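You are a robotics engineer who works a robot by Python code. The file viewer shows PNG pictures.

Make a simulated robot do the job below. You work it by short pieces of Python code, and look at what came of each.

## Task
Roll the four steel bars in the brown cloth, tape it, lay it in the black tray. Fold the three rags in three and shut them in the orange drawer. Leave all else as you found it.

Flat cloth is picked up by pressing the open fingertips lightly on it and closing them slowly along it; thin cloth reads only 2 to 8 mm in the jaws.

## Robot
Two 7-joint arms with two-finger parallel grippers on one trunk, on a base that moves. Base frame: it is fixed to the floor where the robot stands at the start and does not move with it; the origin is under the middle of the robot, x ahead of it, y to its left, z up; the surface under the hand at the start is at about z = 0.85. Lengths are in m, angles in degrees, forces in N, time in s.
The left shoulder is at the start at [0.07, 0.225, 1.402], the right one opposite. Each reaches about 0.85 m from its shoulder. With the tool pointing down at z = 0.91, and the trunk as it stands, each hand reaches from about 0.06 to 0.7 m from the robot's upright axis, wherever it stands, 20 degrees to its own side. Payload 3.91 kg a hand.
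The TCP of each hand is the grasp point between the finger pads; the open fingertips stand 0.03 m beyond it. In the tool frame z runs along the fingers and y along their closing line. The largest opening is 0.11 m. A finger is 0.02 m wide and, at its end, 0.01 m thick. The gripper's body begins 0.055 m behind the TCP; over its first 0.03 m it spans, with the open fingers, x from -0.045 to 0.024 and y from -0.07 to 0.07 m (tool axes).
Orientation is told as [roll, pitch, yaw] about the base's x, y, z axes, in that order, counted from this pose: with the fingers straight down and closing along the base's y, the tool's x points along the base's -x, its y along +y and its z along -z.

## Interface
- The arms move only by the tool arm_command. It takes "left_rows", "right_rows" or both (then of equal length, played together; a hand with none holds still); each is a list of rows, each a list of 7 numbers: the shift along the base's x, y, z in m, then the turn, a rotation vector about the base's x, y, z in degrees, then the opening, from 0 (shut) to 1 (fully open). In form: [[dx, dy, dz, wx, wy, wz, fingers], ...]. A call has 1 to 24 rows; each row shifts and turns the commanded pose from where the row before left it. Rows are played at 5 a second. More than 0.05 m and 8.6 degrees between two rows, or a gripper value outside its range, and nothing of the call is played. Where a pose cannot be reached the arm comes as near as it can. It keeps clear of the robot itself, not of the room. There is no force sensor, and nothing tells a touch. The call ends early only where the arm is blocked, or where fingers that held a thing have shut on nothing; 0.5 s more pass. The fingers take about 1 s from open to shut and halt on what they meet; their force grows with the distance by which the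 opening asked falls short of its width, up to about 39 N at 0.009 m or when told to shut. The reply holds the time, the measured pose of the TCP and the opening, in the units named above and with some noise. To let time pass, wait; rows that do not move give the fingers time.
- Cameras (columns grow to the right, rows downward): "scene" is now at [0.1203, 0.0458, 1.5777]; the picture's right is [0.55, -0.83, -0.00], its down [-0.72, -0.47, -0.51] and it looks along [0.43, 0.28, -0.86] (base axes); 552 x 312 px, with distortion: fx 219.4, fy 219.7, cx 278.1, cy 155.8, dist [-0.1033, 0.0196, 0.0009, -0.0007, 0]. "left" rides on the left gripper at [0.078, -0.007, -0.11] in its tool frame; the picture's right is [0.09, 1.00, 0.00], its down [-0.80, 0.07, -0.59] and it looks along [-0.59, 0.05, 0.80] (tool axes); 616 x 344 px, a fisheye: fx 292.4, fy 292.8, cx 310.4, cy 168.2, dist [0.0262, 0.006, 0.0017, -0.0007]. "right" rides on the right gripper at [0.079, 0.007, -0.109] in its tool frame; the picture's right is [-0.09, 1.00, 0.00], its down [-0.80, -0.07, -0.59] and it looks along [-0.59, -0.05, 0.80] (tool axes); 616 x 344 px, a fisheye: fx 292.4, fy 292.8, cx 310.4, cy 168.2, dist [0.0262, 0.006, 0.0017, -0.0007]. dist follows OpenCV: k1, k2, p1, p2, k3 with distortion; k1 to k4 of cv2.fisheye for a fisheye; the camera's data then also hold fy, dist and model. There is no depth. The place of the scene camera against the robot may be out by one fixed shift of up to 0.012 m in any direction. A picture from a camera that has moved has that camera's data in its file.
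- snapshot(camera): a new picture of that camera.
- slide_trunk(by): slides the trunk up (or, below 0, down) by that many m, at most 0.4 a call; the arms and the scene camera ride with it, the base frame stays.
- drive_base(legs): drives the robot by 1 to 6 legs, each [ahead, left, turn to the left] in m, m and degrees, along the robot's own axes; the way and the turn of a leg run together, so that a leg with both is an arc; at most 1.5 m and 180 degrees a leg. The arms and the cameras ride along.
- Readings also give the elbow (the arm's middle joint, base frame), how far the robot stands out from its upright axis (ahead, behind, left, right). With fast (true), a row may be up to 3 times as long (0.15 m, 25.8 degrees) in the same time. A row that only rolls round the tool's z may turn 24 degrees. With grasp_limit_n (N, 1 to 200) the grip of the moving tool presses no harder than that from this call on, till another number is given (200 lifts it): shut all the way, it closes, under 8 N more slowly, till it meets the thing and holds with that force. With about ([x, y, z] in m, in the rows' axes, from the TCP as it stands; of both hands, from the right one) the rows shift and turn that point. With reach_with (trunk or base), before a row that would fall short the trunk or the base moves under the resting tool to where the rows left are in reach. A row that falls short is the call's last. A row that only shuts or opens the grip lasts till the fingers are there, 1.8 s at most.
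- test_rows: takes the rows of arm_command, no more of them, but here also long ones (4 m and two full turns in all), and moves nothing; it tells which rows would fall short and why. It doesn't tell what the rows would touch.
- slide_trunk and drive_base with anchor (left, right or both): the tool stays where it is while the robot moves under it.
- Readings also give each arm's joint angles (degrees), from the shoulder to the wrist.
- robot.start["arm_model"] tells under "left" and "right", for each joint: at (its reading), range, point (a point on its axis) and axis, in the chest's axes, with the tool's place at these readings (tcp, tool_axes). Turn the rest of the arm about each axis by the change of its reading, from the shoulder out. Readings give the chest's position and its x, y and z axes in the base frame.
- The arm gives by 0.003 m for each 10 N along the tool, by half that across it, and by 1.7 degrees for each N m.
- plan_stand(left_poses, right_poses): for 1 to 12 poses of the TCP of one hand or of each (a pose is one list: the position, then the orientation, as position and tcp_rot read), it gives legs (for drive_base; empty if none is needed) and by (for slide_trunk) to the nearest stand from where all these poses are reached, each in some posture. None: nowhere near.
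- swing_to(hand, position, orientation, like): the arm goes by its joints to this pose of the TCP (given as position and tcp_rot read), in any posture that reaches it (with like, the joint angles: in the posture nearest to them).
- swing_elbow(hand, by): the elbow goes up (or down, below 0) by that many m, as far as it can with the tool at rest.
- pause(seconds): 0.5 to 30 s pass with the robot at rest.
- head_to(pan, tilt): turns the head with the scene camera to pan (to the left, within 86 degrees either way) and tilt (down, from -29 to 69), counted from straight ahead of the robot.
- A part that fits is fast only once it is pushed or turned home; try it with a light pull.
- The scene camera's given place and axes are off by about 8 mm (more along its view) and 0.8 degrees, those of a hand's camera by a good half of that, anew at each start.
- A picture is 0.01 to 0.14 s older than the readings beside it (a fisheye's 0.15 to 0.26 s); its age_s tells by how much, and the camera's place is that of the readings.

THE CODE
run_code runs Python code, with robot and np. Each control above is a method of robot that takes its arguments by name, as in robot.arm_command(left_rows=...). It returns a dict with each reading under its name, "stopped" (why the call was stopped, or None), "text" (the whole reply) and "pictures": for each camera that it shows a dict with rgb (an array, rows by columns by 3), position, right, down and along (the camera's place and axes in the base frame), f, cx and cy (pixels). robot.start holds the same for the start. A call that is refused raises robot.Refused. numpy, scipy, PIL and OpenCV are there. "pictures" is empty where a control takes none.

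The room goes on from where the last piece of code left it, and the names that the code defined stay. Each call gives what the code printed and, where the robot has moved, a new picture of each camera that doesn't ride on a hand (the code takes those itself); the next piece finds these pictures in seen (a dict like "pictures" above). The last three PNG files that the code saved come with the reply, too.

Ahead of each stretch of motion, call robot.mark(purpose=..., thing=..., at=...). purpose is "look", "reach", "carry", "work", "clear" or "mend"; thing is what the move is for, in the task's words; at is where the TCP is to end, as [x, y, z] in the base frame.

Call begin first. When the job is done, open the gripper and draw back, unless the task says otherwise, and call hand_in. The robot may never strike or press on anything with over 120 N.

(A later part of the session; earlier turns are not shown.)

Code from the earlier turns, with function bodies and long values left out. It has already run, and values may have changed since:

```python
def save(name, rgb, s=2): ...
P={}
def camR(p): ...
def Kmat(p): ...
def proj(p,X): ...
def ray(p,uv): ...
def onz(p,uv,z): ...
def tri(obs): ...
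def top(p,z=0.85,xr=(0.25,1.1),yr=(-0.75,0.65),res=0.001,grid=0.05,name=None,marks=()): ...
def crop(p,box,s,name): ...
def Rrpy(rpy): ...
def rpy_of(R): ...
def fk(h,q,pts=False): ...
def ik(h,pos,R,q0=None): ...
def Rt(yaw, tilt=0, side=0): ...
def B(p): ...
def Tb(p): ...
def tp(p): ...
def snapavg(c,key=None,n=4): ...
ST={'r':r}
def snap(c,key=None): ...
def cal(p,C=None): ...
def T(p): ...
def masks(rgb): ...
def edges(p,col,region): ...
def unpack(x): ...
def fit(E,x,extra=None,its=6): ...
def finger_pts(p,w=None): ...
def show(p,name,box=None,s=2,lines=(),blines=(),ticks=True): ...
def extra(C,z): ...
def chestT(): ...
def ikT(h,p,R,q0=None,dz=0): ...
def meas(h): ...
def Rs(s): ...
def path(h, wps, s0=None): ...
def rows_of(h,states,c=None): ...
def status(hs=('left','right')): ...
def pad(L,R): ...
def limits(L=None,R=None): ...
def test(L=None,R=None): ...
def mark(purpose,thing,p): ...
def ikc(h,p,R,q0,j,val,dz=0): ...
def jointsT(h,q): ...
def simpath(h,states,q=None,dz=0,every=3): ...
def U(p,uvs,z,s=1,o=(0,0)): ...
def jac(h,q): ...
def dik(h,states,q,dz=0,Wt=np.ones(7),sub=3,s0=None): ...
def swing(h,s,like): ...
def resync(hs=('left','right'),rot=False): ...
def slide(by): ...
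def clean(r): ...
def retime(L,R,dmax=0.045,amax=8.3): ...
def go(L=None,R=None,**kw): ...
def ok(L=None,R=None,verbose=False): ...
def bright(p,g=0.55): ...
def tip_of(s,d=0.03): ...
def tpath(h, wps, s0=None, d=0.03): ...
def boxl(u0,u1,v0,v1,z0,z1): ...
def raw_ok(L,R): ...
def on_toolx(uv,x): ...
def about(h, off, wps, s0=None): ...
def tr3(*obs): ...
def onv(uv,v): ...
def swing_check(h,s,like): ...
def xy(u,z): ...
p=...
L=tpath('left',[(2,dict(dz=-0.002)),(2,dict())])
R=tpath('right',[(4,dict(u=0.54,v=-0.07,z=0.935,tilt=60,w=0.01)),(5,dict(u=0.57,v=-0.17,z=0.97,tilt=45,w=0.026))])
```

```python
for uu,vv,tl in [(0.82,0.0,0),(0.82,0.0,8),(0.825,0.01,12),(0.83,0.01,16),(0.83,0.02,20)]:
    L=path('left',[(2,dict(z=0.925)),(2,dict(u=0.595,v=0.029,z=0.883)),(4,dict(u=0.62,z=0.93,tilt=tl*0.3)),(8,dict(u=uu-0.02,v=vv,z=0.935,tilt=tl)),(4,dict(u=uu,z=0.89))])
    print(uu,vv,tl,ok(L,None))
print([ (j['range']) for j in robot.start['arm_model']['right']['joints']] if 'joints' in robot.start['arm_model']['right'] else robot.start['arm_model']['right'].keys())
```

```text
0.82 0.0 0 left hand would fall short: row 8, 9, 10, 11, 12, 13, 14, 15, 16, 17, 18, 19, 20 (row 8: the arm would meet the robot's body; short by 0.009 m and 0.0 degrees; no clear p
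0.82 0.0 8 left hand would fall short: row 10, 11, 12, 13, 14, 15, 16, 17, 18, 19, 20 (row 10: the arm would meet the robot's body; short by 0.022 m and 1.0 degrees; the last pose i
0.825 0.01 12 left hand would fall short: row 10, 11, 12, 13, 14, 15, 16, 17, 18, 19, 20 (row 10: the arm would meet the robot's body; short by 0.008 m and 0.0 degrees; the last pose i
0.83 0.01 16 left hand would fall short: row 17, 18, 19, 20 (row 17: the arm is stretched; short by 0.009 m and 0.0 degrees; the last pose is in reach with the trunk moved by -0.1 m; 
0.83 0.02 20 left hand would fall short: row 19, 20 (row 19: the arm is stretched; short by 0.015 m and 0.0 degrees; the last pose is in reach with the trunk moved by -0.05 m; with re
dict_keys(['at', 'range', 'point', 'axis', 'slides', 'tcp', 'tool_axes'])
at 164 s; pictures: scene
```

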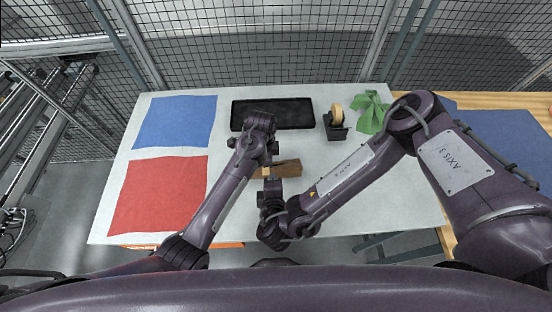

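```python
snapavg('scene','s_n8',4)
show(bright(P['s_n8'],0.5),'a.png',(100,200,420,312),4)
print([k for k in P.keys()])
print(robot.start['text'][:3000])
```

```text
['scene', 'left', 'right', 's1', 's2', 'l2', 'r2', 'l3', 'r3', 's3', 'l4', 'r4', 'r5', 'r6', 'r7', 'r8', 's9', 'l9', 'l10', 'r9', 'r10', 's10', 'r11', 'l11', 'l12', 'r13', 'l13', 'r14', 'l14', 's14', 'r15', 'l15', 's15', 'r16', 'l16', 's16', 'r17', 'l17', 's17', 'r18', 'l18', 'r19', 'l19', 's19', 'r20', 'l20', 's20', 'r21', 'l21', 'r22', 'l22', 's22', 'r23', 'l23', 's23', 'r24', 'l24', 's24', 'r25', 'l25', 's25', 'r26', 'l26', 's26', 'r27', 's27', 'l27', 'r28', 'l28', 'r29', 'l29', 's29', 'l30', 'r30', 'l31', 'l32', 'r32', 's32', 'l33', 'r33', 's33', 'l34', 'r34', 's34', 'l35', 's35', 'r36', 'r37', 's37', 'r38', 's38', 'r39', 'l39', 's39', 'r40', 'l40', 'scene_n0', 'left_n0', 'right_n0', 'scene_n1', 'left_n1', 'right_n1', 'left_n2', 'right_n2', 'left_n3', 'right_n3', 'left_n4', 'right_n4', 'left_n5', 'right_n5', 'left_n6', 'right_n6', 'left_n7', 'right_n7', 's_n8']
t: 0.0
left_position: [0.4231, 0.4334, 0.9757]
left_tcp_rot: [-0.1, 0.1, 0.0]
left_gripper_width: 0.1099
left_joint angles: [4.7, 4.1, 28.4, 96.9, 6.3, -103.0, -34.8]
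left_elbow: [0.112, 0.256, 1.106]
right_position: [0.3755, -0.0024, 0.8952]
right_tcp_rot: [0.0, 0.0, 0.0]
right_gripper_width: 0.1099
right_joint angles: [-0.8, 0.6, -36.4, 91.8, 1.0, -90.6, 35.5]
right_elbow: [0.082, -0.216, 1.102]
trunk travel left (down, up): [-0.897, 0.043]
robot x, y, heading: [-0.0017, 0.0036, -0.2]
stands out: [0.48, 0.26, 0.5, 0.29]
chest position: [0.0038, 0.0018, 1.4018]
chest axes: [[1.0, 0.0, -0.0027], [0.0, 1.0, -0.0013], [0.0027, 0.0013, 1.0]]
head pan, tilt: [33.5, 59.1]
at 164 s; pictures: a.png
```

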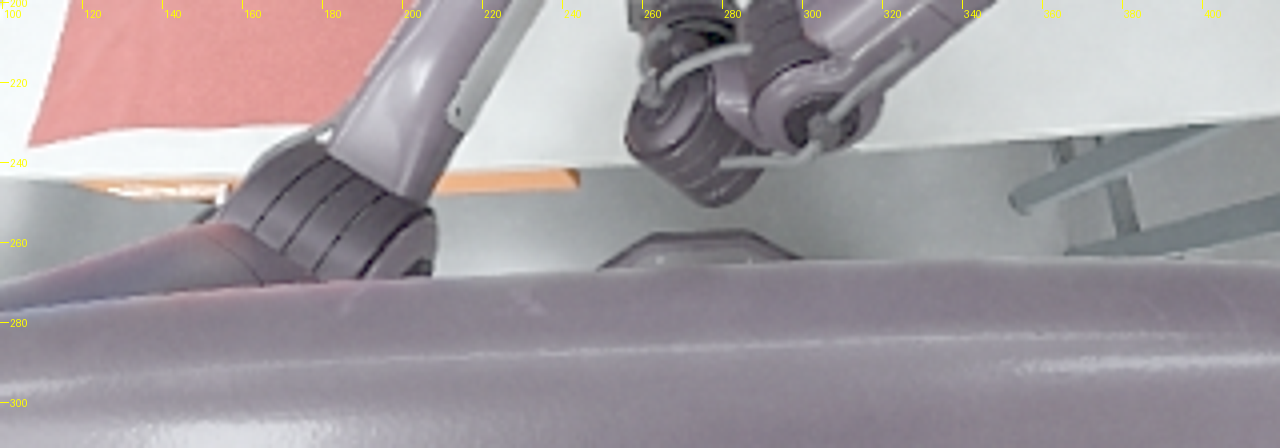

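```python
from PIL import Image, ImageDraw
ks=['l2','l3','l4','l9','l14','l20','l27','l31','l35','l39','l40','left_n0','r2','r3','r4','r5','r6','r8','r9','r14','r20','r27','r36','r38']
W=Image.new('RGB',(462*4,258*6))
for i,k in enumerate(ks):
    im=Image.fromarray(bright(P[k],0.6)['rgb']).resize((462,258)); ImageDraw.Draw(im).text((5,5),k,fill=(255,255,0)); W.paste(im,(462*(i%4),258*(i//4)))
W.save('a.png')
```

```text
at 164 s; pictures: a.png
```

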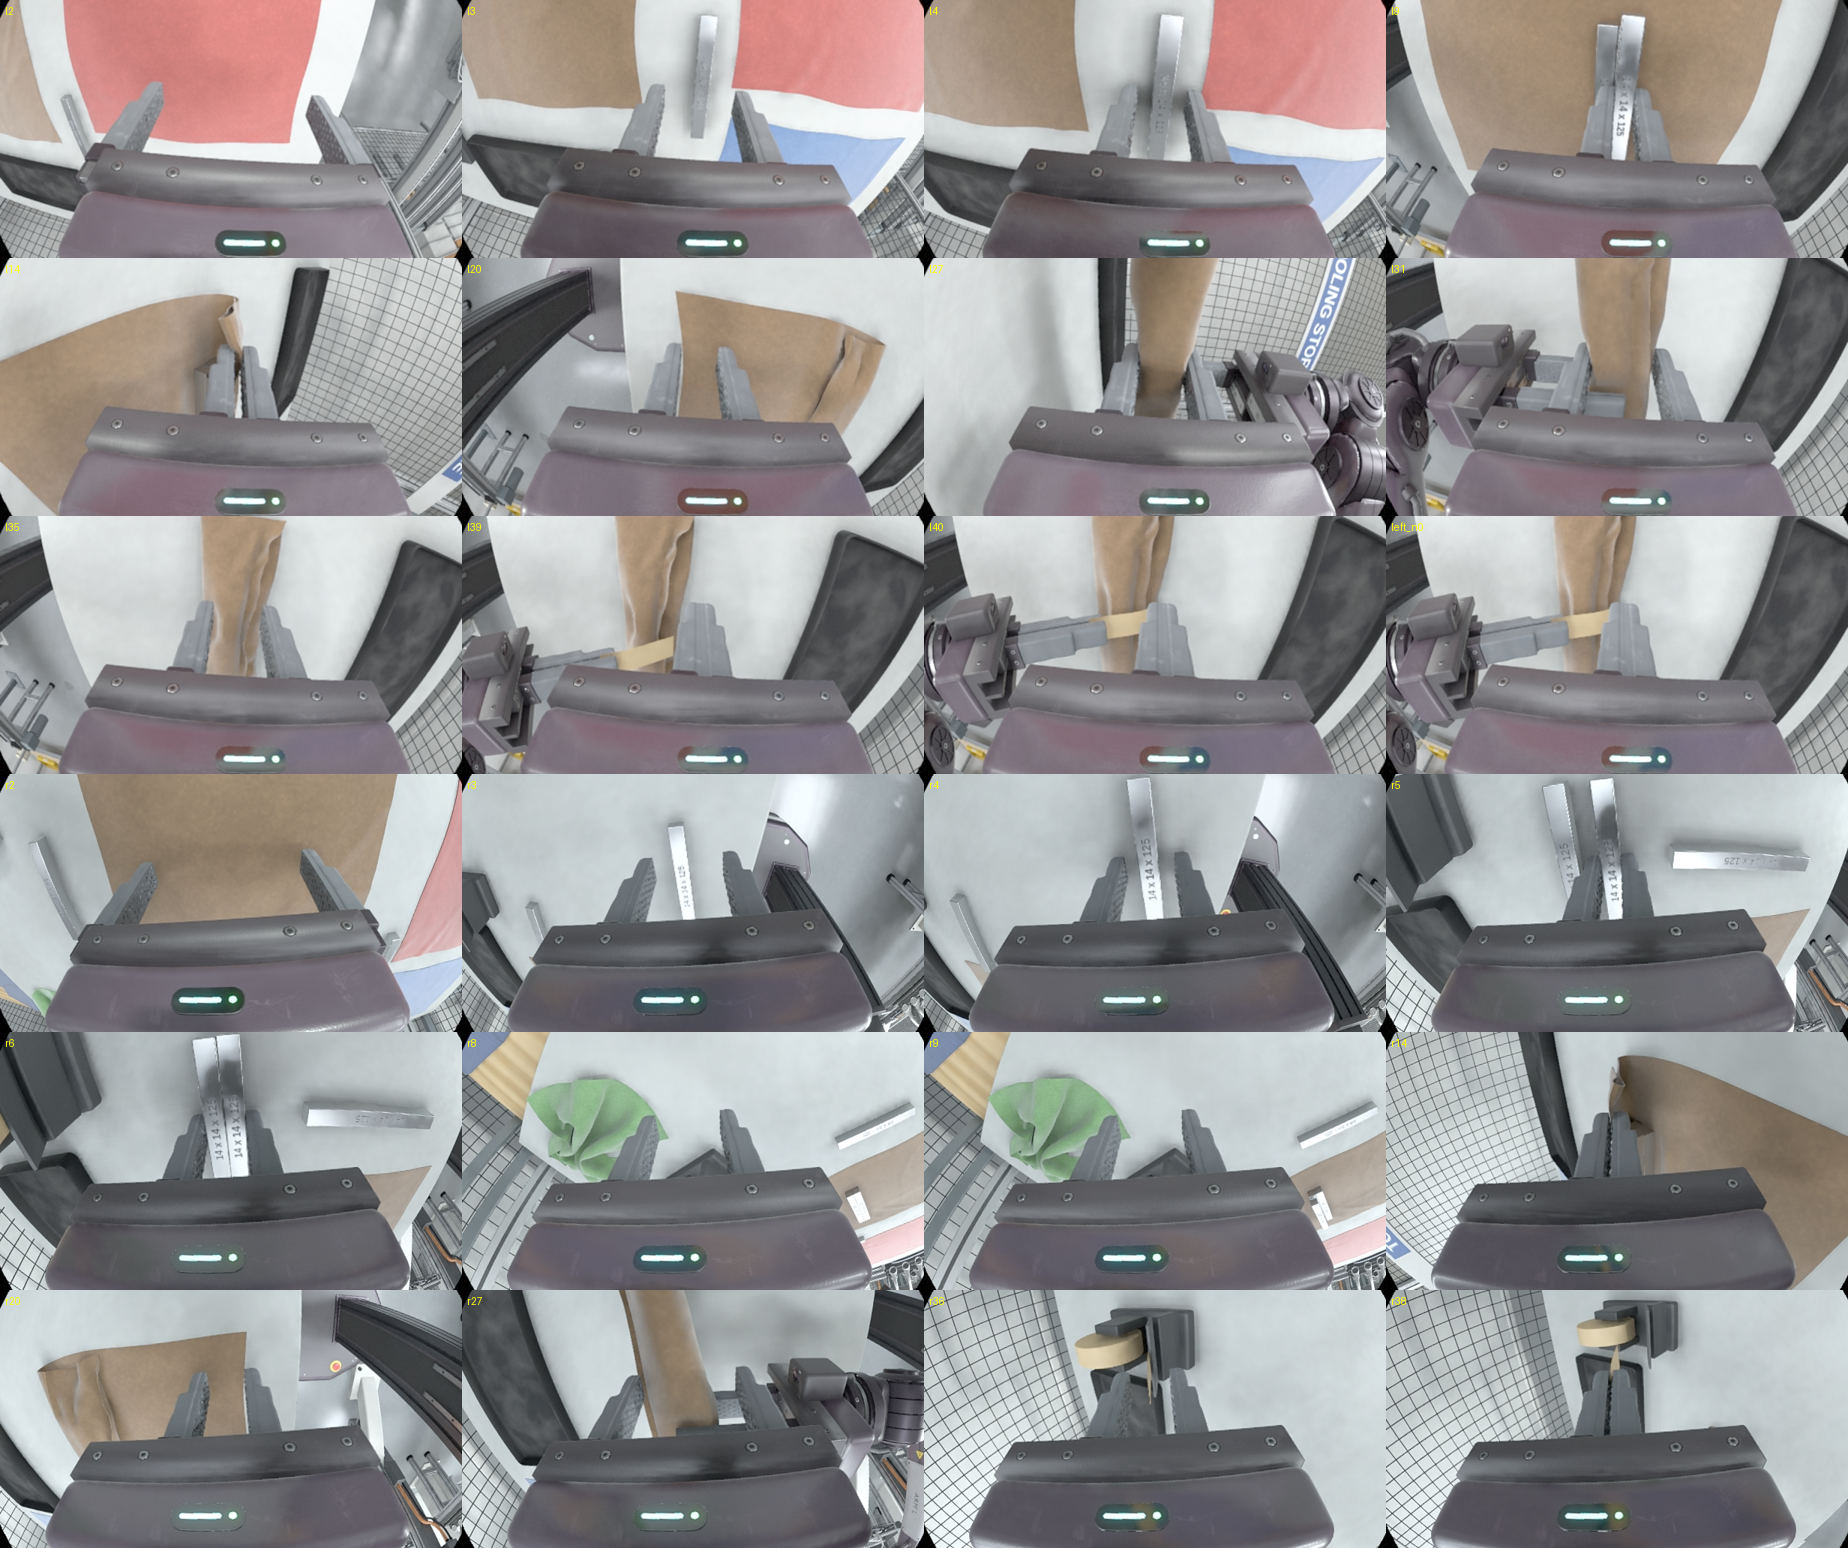

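```python
show(bright(P['l20'],0.45),'a.png',(0,0,260,260),4)
show(bright(P['r20'],0.45),'b.png',(356,0,616,260),4)
print(T(P['l20'])['position'],T(P['r20'])['position'])
```

```text
[0.41968773 0.18938564 1.00858649] [ 0.41790542 -0.13862419  1.0112745 ]
at 164 s; pictures: a.png, b.png
```

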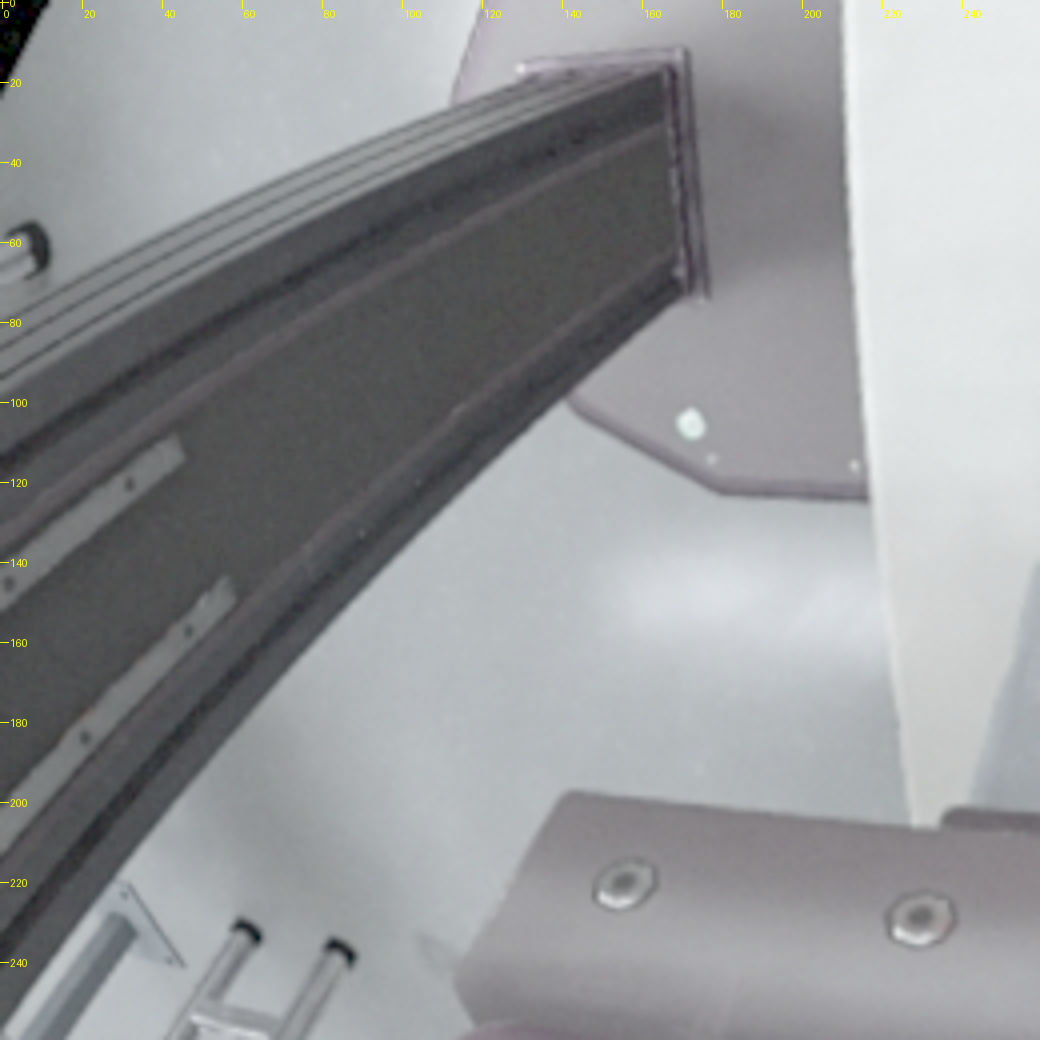

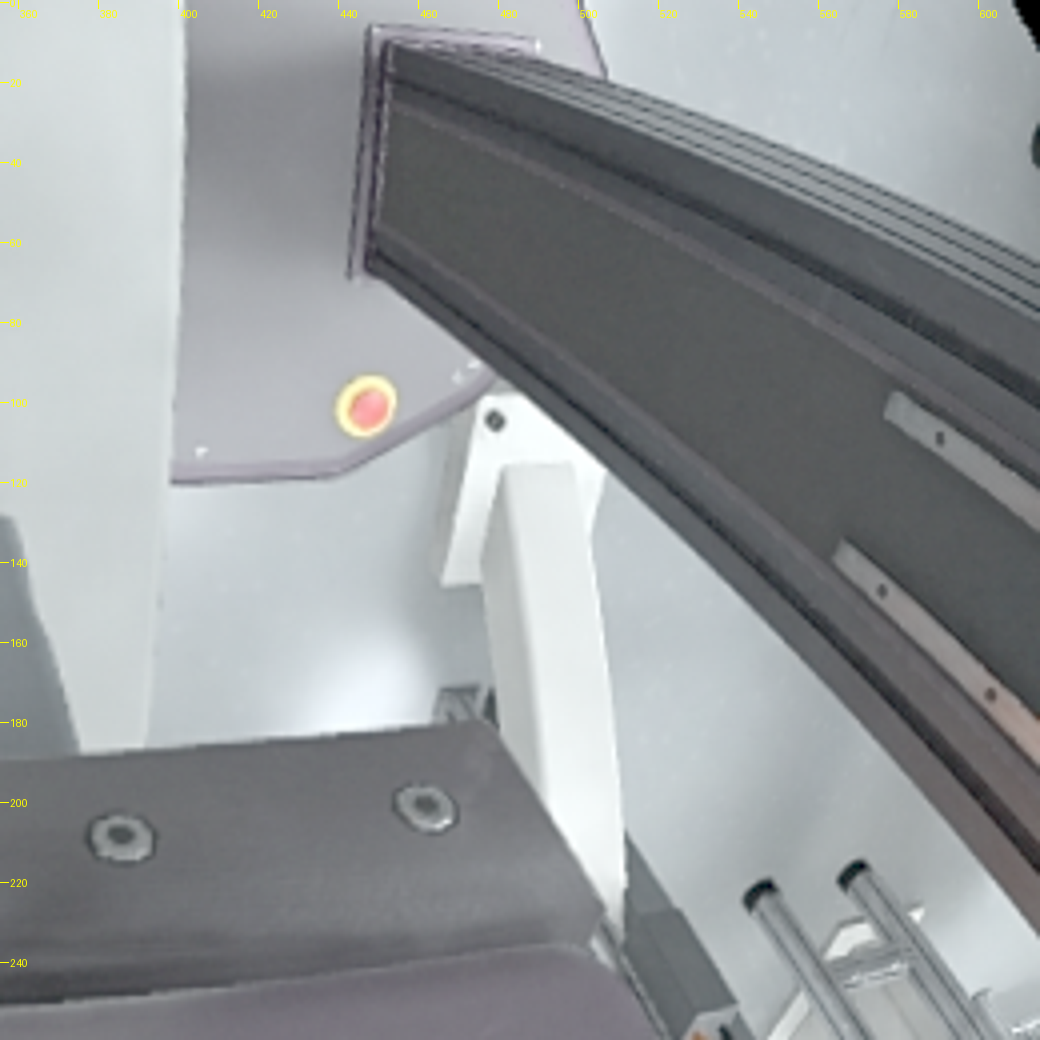

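```python
tr3(('l20',(166,17)),('r20',(447,66)))
tr3(('l20',(171,72)),('r20',(452,11)))
tr3(('l20',(32,120.5)),('r20',(576,147)))
tr3(('l20',(47,157)),('r20',(590.5,109)))
print('floor pts',U(P['r20'],[(476,98),(466,145),(505,120),(482,116),(499,115),(492,195),(510,232),(466,171),(512,210),(538,255),(545,222),(569,217)],0.0))
print('base corners',U(P['r20'],[(440,118),(400,120),(478,95)],0.25),U(P['l20'],[(180,122),(216,124),(141,100)],0.25))
for k in ('r20','r21','r22','r23','r19','r3','r4'):
    print(k,T(P[k])['position'].round(3))
ks=['r19','r21','r22','r23','r3','r4']
W=Image.new('RGB',(616*3,344*2))
for i,k in enumerate(ks):
    im=Image.fromarray(bright(P[k],0.6)['rgb']); ImageDraw.Draw(im).text((5,5),k,fill=(255,255,0)); W.paste(im,(616*(i%3),344*(i//3)))
W.save('a.png')
show(bright(robot.start['pictures']['scene'],0.6),'b.png',(0,0,552,312),3)
show(bright(P['s1'],0.6),'c.png',(0,0,552,312),3)
```

```text
[0.0517 0.0934 0.2627] [array([ 1.6, -0.1]), array([1.5, 0.3])]
[ 0.0519 -0.0609  0.2651] [array([ 1.3, -0.2]), array([1.4, 0.2])]
[0.062  0.0466 0.7531] [array([ 0.5, -0.2]), array([0.4, 0.2])]
[ 0.0618 -0.0125  0.7528] [array([ 0.2, -0.1]), array([0.2, 0.1])]
floor pts [[-0.22157701  0.30715783  0.        ]
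 [-0.21997661  0.53316402  0.        ]
 [-0.39927384  0.41288716  0.        ]
 [-0.26949176  0.39063513  0.        ]
 [-0.35874938  0.38751522  0.        ]
 [-0.46549678  0.85942776  0.        ]
 [-0.73511133  1.20791878  0.        ]
 [-0.25552482  0.68066351  0.        ]
 [-0.66087577  1.00165346  0.        ]
 [-1.17634436  1.56699894  0.        ]
 [-1.02290791  1.17287698  0.        ]
 [-1.26432745  1.17283068  0.        ]]
base corners [[ 0.05187711  0.26223113  0.25      ]
 [ 0.18199787  0.26298112  0.25      ]
 [-0.06881561  0.18694852  0.25      ]] [[ 0.04753819 -0.22838267  0.25      ]
 [ 0.16624891 -0.22939648  0.25      ]
 [-0.07828714 -0.15584943  0.25      ]]
r20 [ 0.418 -0.139  1.011]
r21 [ 0.425 -0.139  0.994]
r22 [ 0.68  -0.139  1.   ]
r23 [ 0.587 -0.214  1.068]
r19 [ 0.433 -0.137  0.96 ]
r3 [ 0.444 -0.405  1.043]
r4 [ 0.444 -0.36   0.995]
at 164 s; pictures: a.png, b.png, c.png
```

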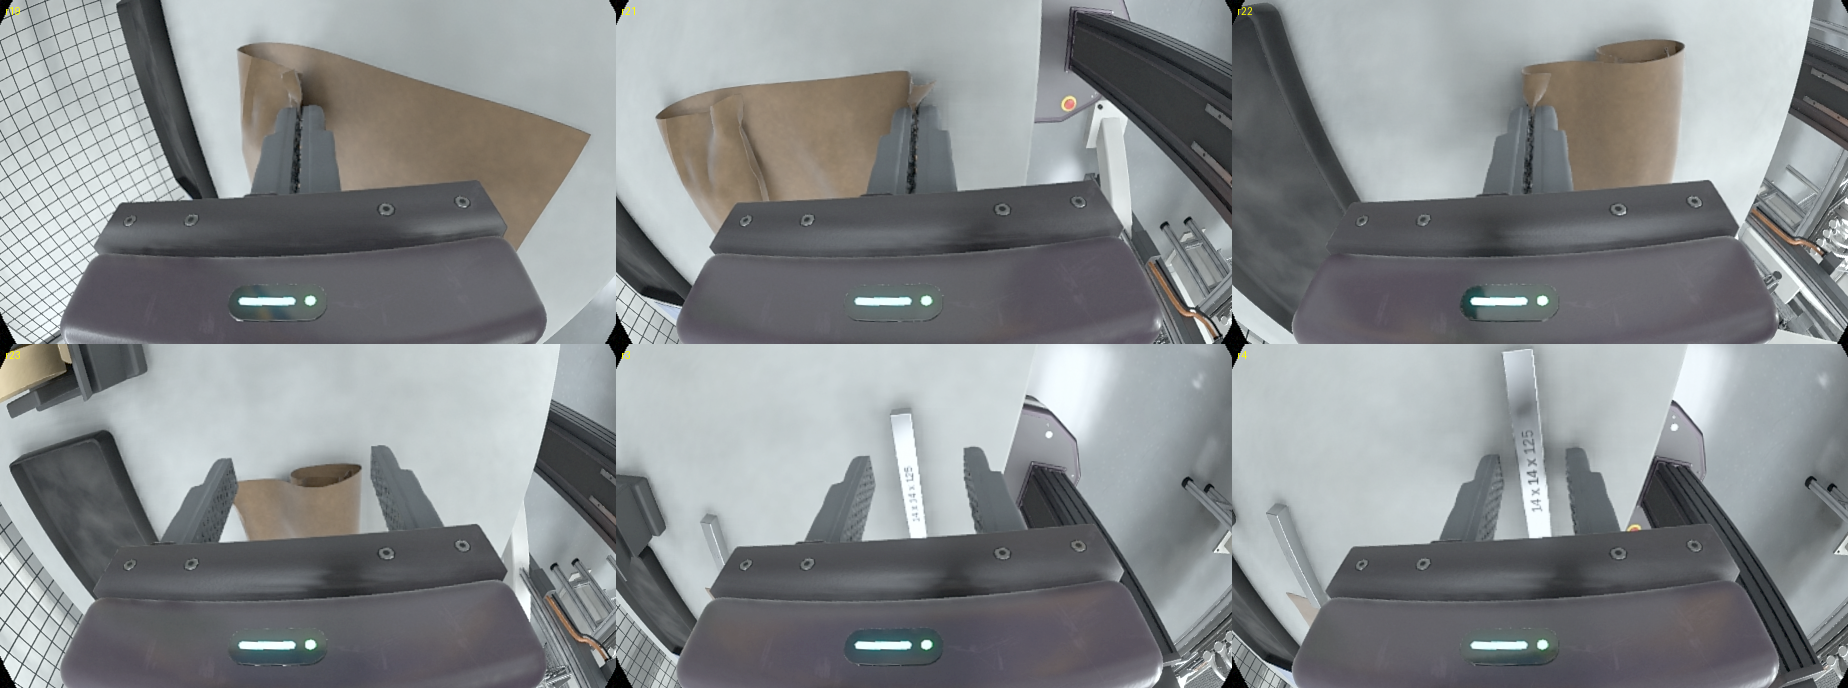

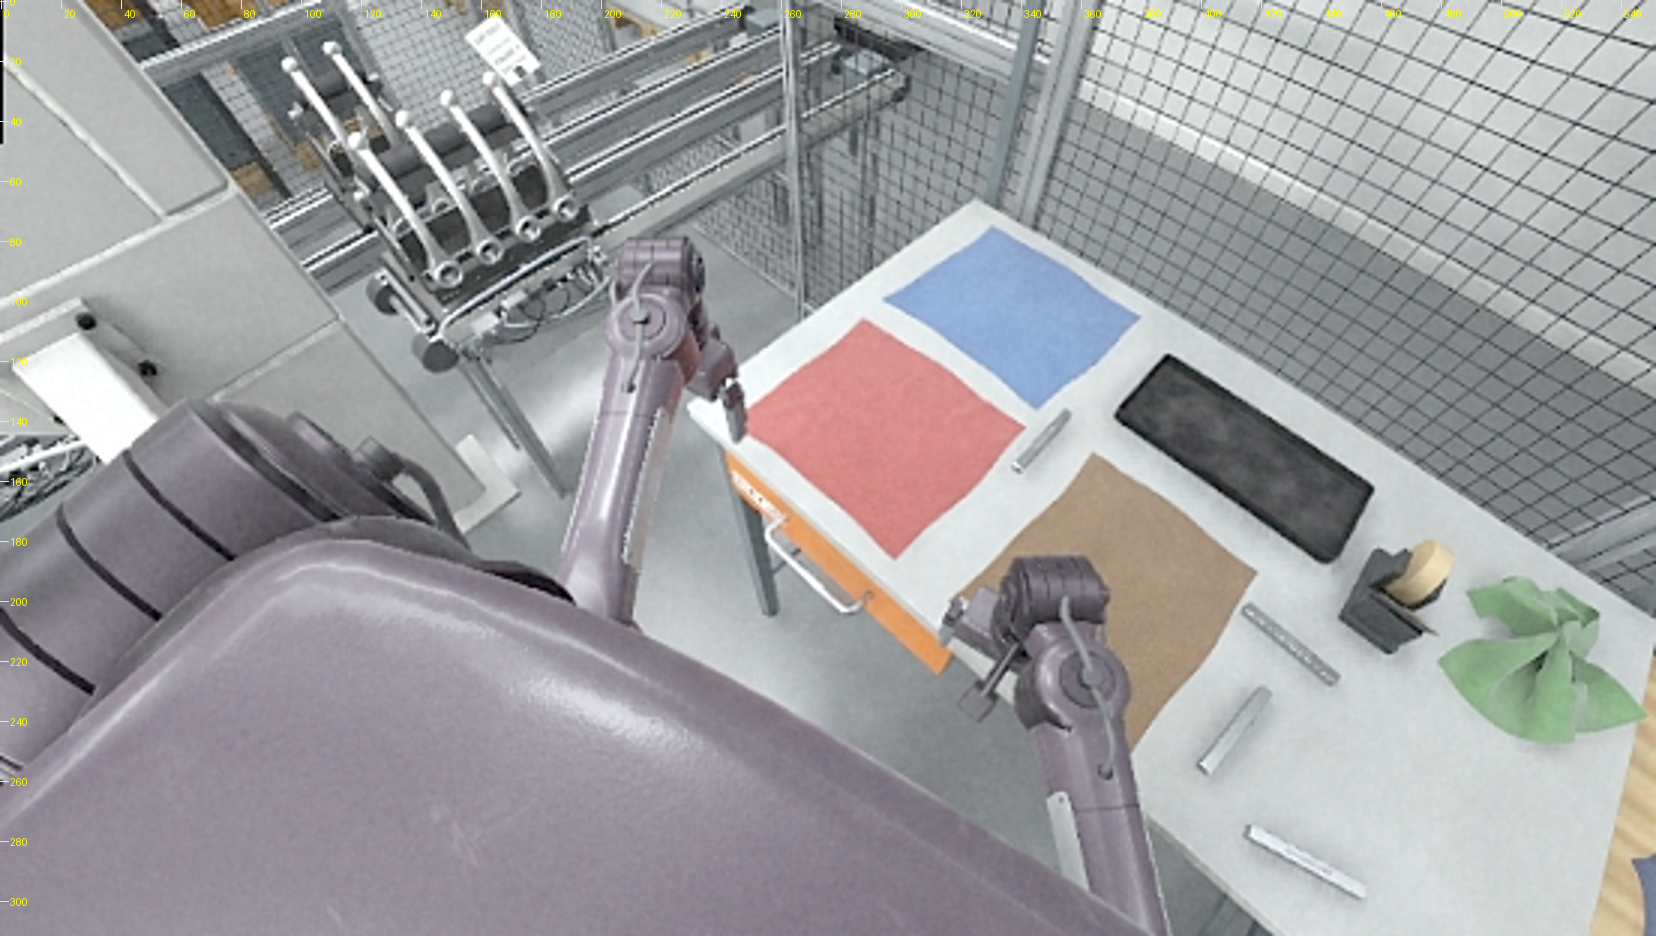

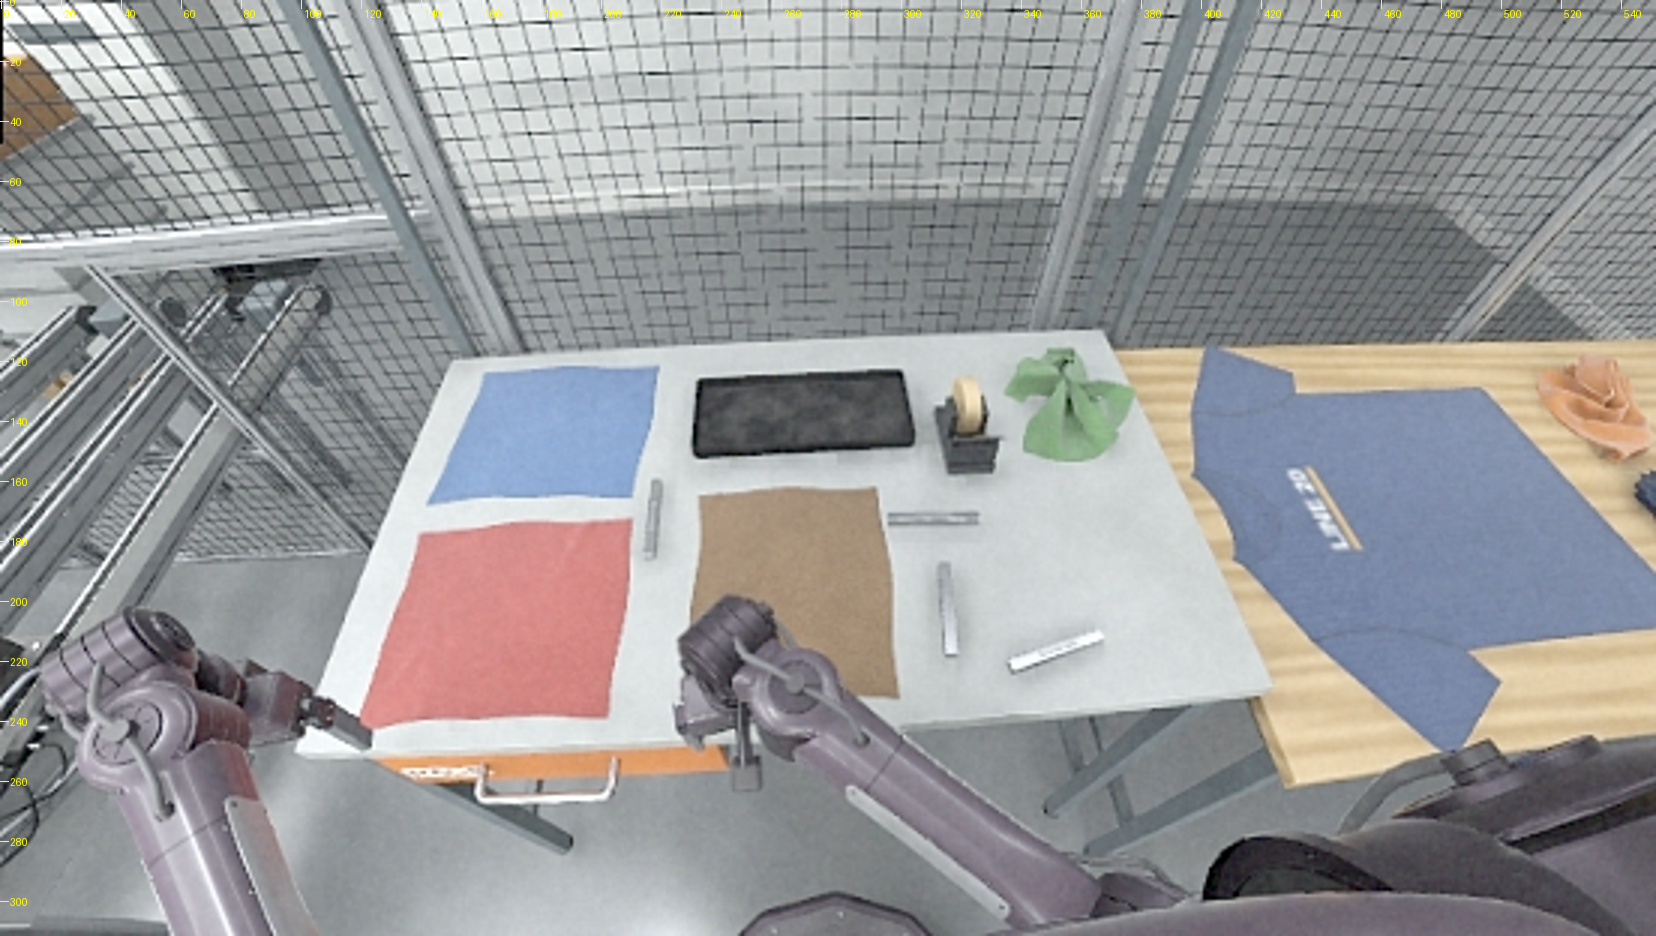

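```python
P['s0']=robot.start['pictures']['scene']
print('pillar plate/foot',U(P['s0'],[(174,165),(158,145),(163,164),(152,176)],0.0))
print('rack feet',U(P['s0'],[(187,166),(172,150)],0.0),'table leg',U(P['s0'],[(257,204)],0.0),U(P['s1'],[(189,283),(349,270),(363,283)],0.0))
p=T(P['s0']); print(p['position'])
# pillar's vertical edge: foot at (163,164) -> where does the brace's top plate lie?
for uv in [(29,107),(49,123),(28,112),(5,123),(52,138),(35,153)]:
    print(uv,[U(P['s0'],[uv],z)[0].round(2) for z in (0.6,0.8,1.0,1.2)])
for uv in [(482,116),(492,195),(499,115),(510,200)]:
    print('r20',uv,[U(P['r20'],[uv],z)[0].round(2) for z in (0.0,0.2,0.4,0.6,0.8)])
show(bright(P['r21'],0.6),'a.png',(420,60,616,344),4)
show(bright(P['r22'],0.6),'b.png',(420,120,616,344),4)
show(bright(P['l2'],0.6),'c.png',(400,0,616,344),3)
```

```text
Traceback (most recent call last):
  File "code102", line 2, in <module>
    print('pillar plate/foot',U(P['s0'],[(174,165),(158,145),(163,164),(152,176)],0.0))
                              ~^^^^^^^^^^^^^^^^^^^^^^^^^^^^^^^^^^^^^^^^^^^^^^^^^^^^^^^
  File "code18", line 2, in U
    def U(p,uvs,z,s=1,o=(0,0)): return onz(T(p),(np.array(uvs,float)+.5)/s-.5+np.array(o),z)
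                                           ~^^^
  File "code9", line 12, in T
    def T(p): return tp(cal(p))
                        ~~~^^^
  File "code9", line 7, in cal
    C=C or CAL; c=C[p['cam']]; R=camR(p); q=dict(p)
                    ~^^^^^^^
KeyError: 'cam'
at 164 s; pictures: none, as the robot has not moved
```

```python
P['s0']=dict(robot.start['pictures']['scene'],cam='scene')
print('pillar plate/foot',U(P['s0'],[(174,165),(158,145),(163,164),(152,176)],0.0))
print('rack feet',U(P['s0'],[(187,166),(172,150)],0.0),'table leg',U(P['s0'],[(257,204)],0.0),U(P['s1'],[(189,283),(349,270),(363,283)],0.0))
p=T(P['s0']); print(p['position'])
for uv in [(29,107),(49,123),(28,112),(5,123),(52,138),(35,153)]:
    print(uv,[U(P['s0'],[uv],z)[0].round(2) for z in (0.6,0.8,1.0,1.2)])
for uv in [(482,116),(492,195),(499,115),(510,200)]:
    print('r20',uv,[U(P['r20'],[uv],z)[0].round(2) for z in (0.0,0.2,0.4,0.6,0.8)])
show(bright(P['r21'],0.6),'a.png',(420,60,616,344),4)
show(bright(P['r22'],0.6),'b.png',(420,120,616,344),4)
show(bright(P['l2'],0.6),'c.png',(400,0,616,344),3)
```

```text
pillar plate/foot [[ 0.1234547   1.29435036  0.        ]
 [ 0.12495212  1.58043682  0.        ]
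 [ 0.05956994  1.37122859 -0.        ]
 [-0.06619101  1.3367571   0.        ]]
rack feet [[0.1982972  1.20676542 0.        ]
 [0.18978736 1.43974404 0.        ]] table leg [[0.39537914 0.55524831 0.        ]] [[ 0.38521535  0.55801323  0.        ]
 [ 0.40204987 -0.50670515  0.        ]
 [ 0.31322271 -0.58137116  0.        ]]
[0.11745939 0.06528946 1.57857138]
(29, 107) [array([-0.4 ,  1.99,  0.6 ]), array([-0.29,  1.6 ,  0.8 ]), array([-0.19,  1.2 ,  1.  ]), array([-0.08,  0.81,  1.2 ])]
(49, 123) [array([-0.33,  1.7 ,  0.6 ]), array([-0.24,  1.37,  0.8 ]), array([-0.14,  1.03,  1.  ]), array([-0.05,  0.7 ,  1.2 ])]
(28, 112) [array([-0.42,  1.94,  0.6 ]), array([-0.31,  1.56,  0.8 ]), array([-0.2 ,  1.17,  1.  ]), array([-0.09,  0.79,  1.2 ])]
(5, 123) [array([-0.56,  1.95,  0.6 ]), array([-0.42,  1.56,  0.8 ]), array([-0.28,  1.18,  1.  ]), array([-0.14,  0.79,  1.2 ])]
(52, 138) [array([-0.34,  1.55,  0.6 ]), array([-0.25,  1.25,  0.8 ]), array([-0.15,  0.94,  1.  ]), array([-0.06,  0.64,  1.2 ])]
(35, 153) [array([-0.46,  1.51,  0.6 ]), array([-0.34,  1.22,  0.8 ]), array([-0.22,  0.92,  1.  ]), array([-0.1 ,  0.62,  1.2 ])]
r20 (482, 116) [array([-0.27,  0.39,  0.  ]), array([-0.13,  0.29,  0.2 ]), array([0.  , 0.18, 0.4 ]), array([0.14, 0.08, 0.6 ]), array([ 0.27, -0.03,  0.8 ])]
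r20 (492, 195) [array([-0.47,  0.86,  0.  ]), array([-0.29,  0.66,  0.2 ]), array([-0.12,  0.46,  0.4 ]), array([0.06, 0.27, 0.6 ]), array([0.23, 0.07, 0.8 ])]
r20 (499, 115) [array([-0.36,  0.39,  0.  ]), array([-0.21,  0.28,  0.2 ]), array([-0.05,  0.18,  0.4 ]), array([0.1 , 0.08, 0.6 ]), array([ 0.26, -0.03,  0.8 ])]
r20 (510, 200) [array([-0.61,  0.92,  0.  ]), array([-0.41,  0.71,  0.2 ]), array([-0.2,  0.5,  0.4]), array([-0.  ,  0.29,  0.6 ]), array([0.2 , 0.08, 0.8 ])]
at 164 s; pictures: a.png, b.png, c.png
```

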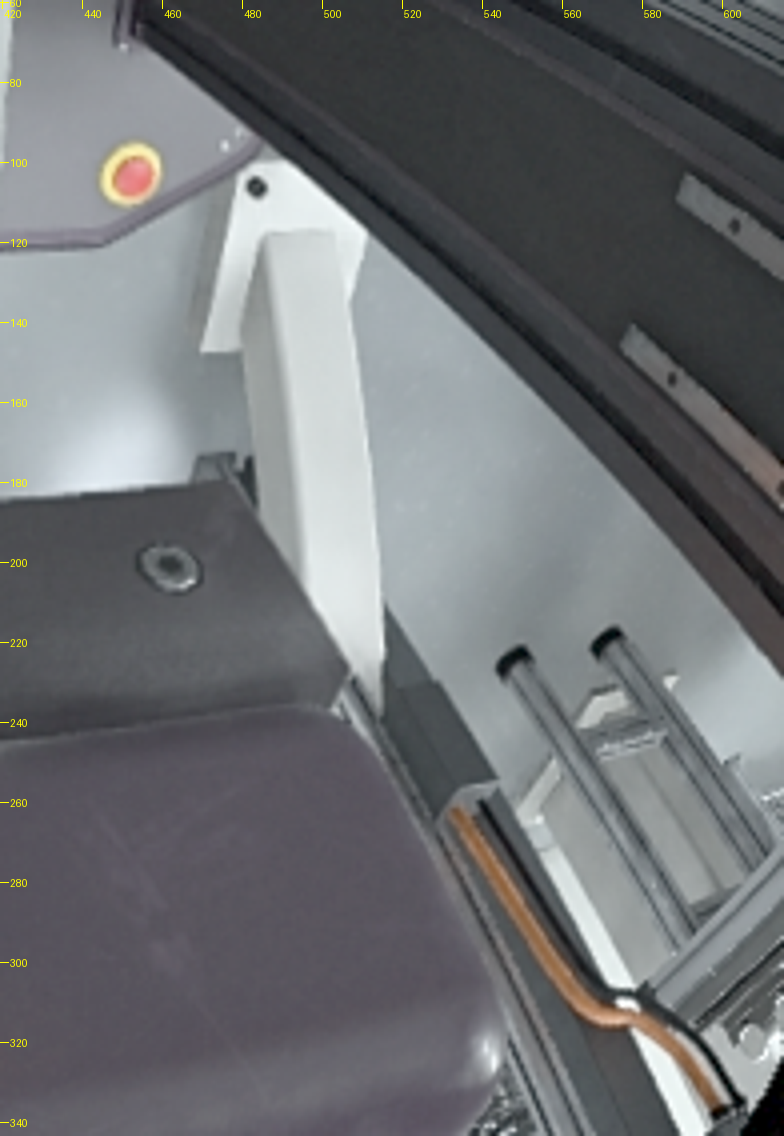

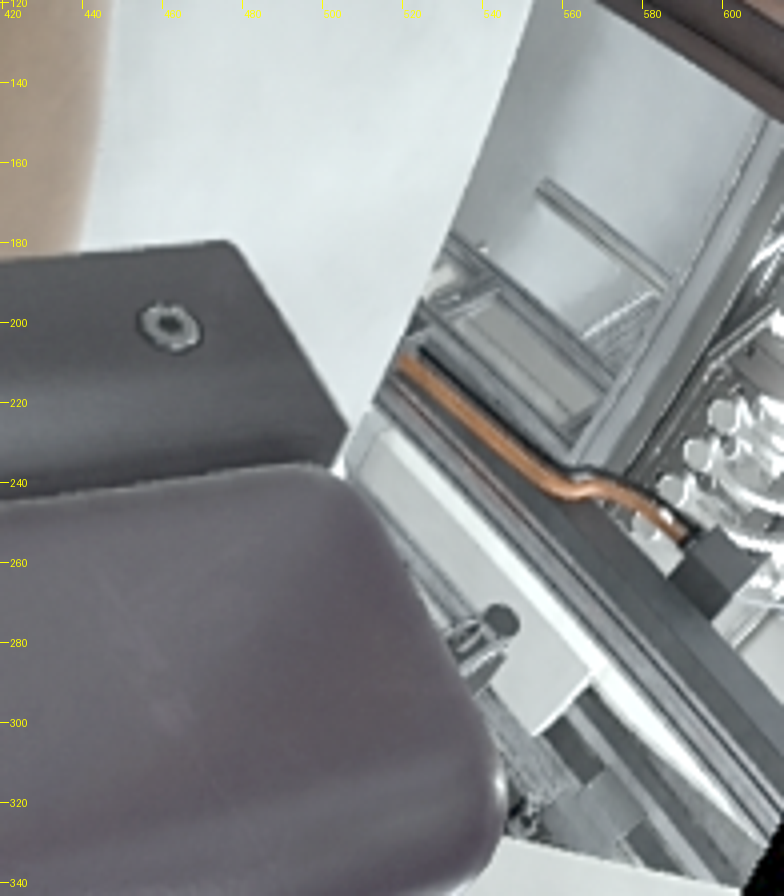

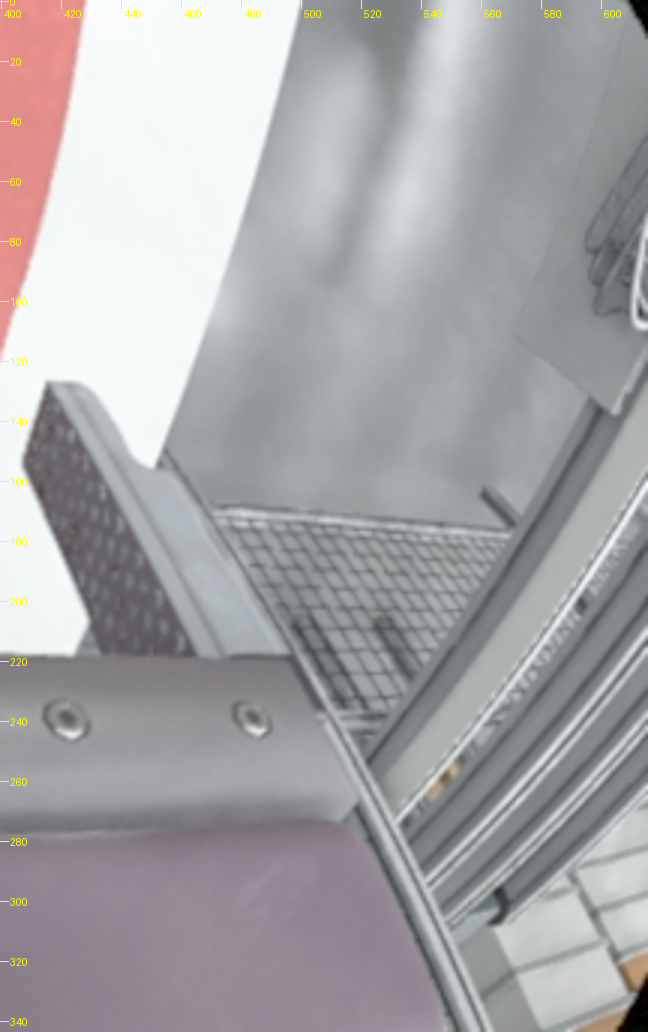

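```python
top(T(bright(P['r9'],0.8)),z=0.852,name='a.png',xr=(0.66,1.02),yr=(-0.60,-0.22),res=0.0004,grid=0.05)
top(T(bright(P['s2'],0.8)),z=0.852,name='b.png',xr=(0.66,1.02),yr=(-0.60,-0.22),res=0.0004,grid=0.05)
show(bright(P['r9'],0.8),'c.png',(60,40,300,220),5)
```

```text
at 164 s; pictures: a.png, b.png, c.png
```

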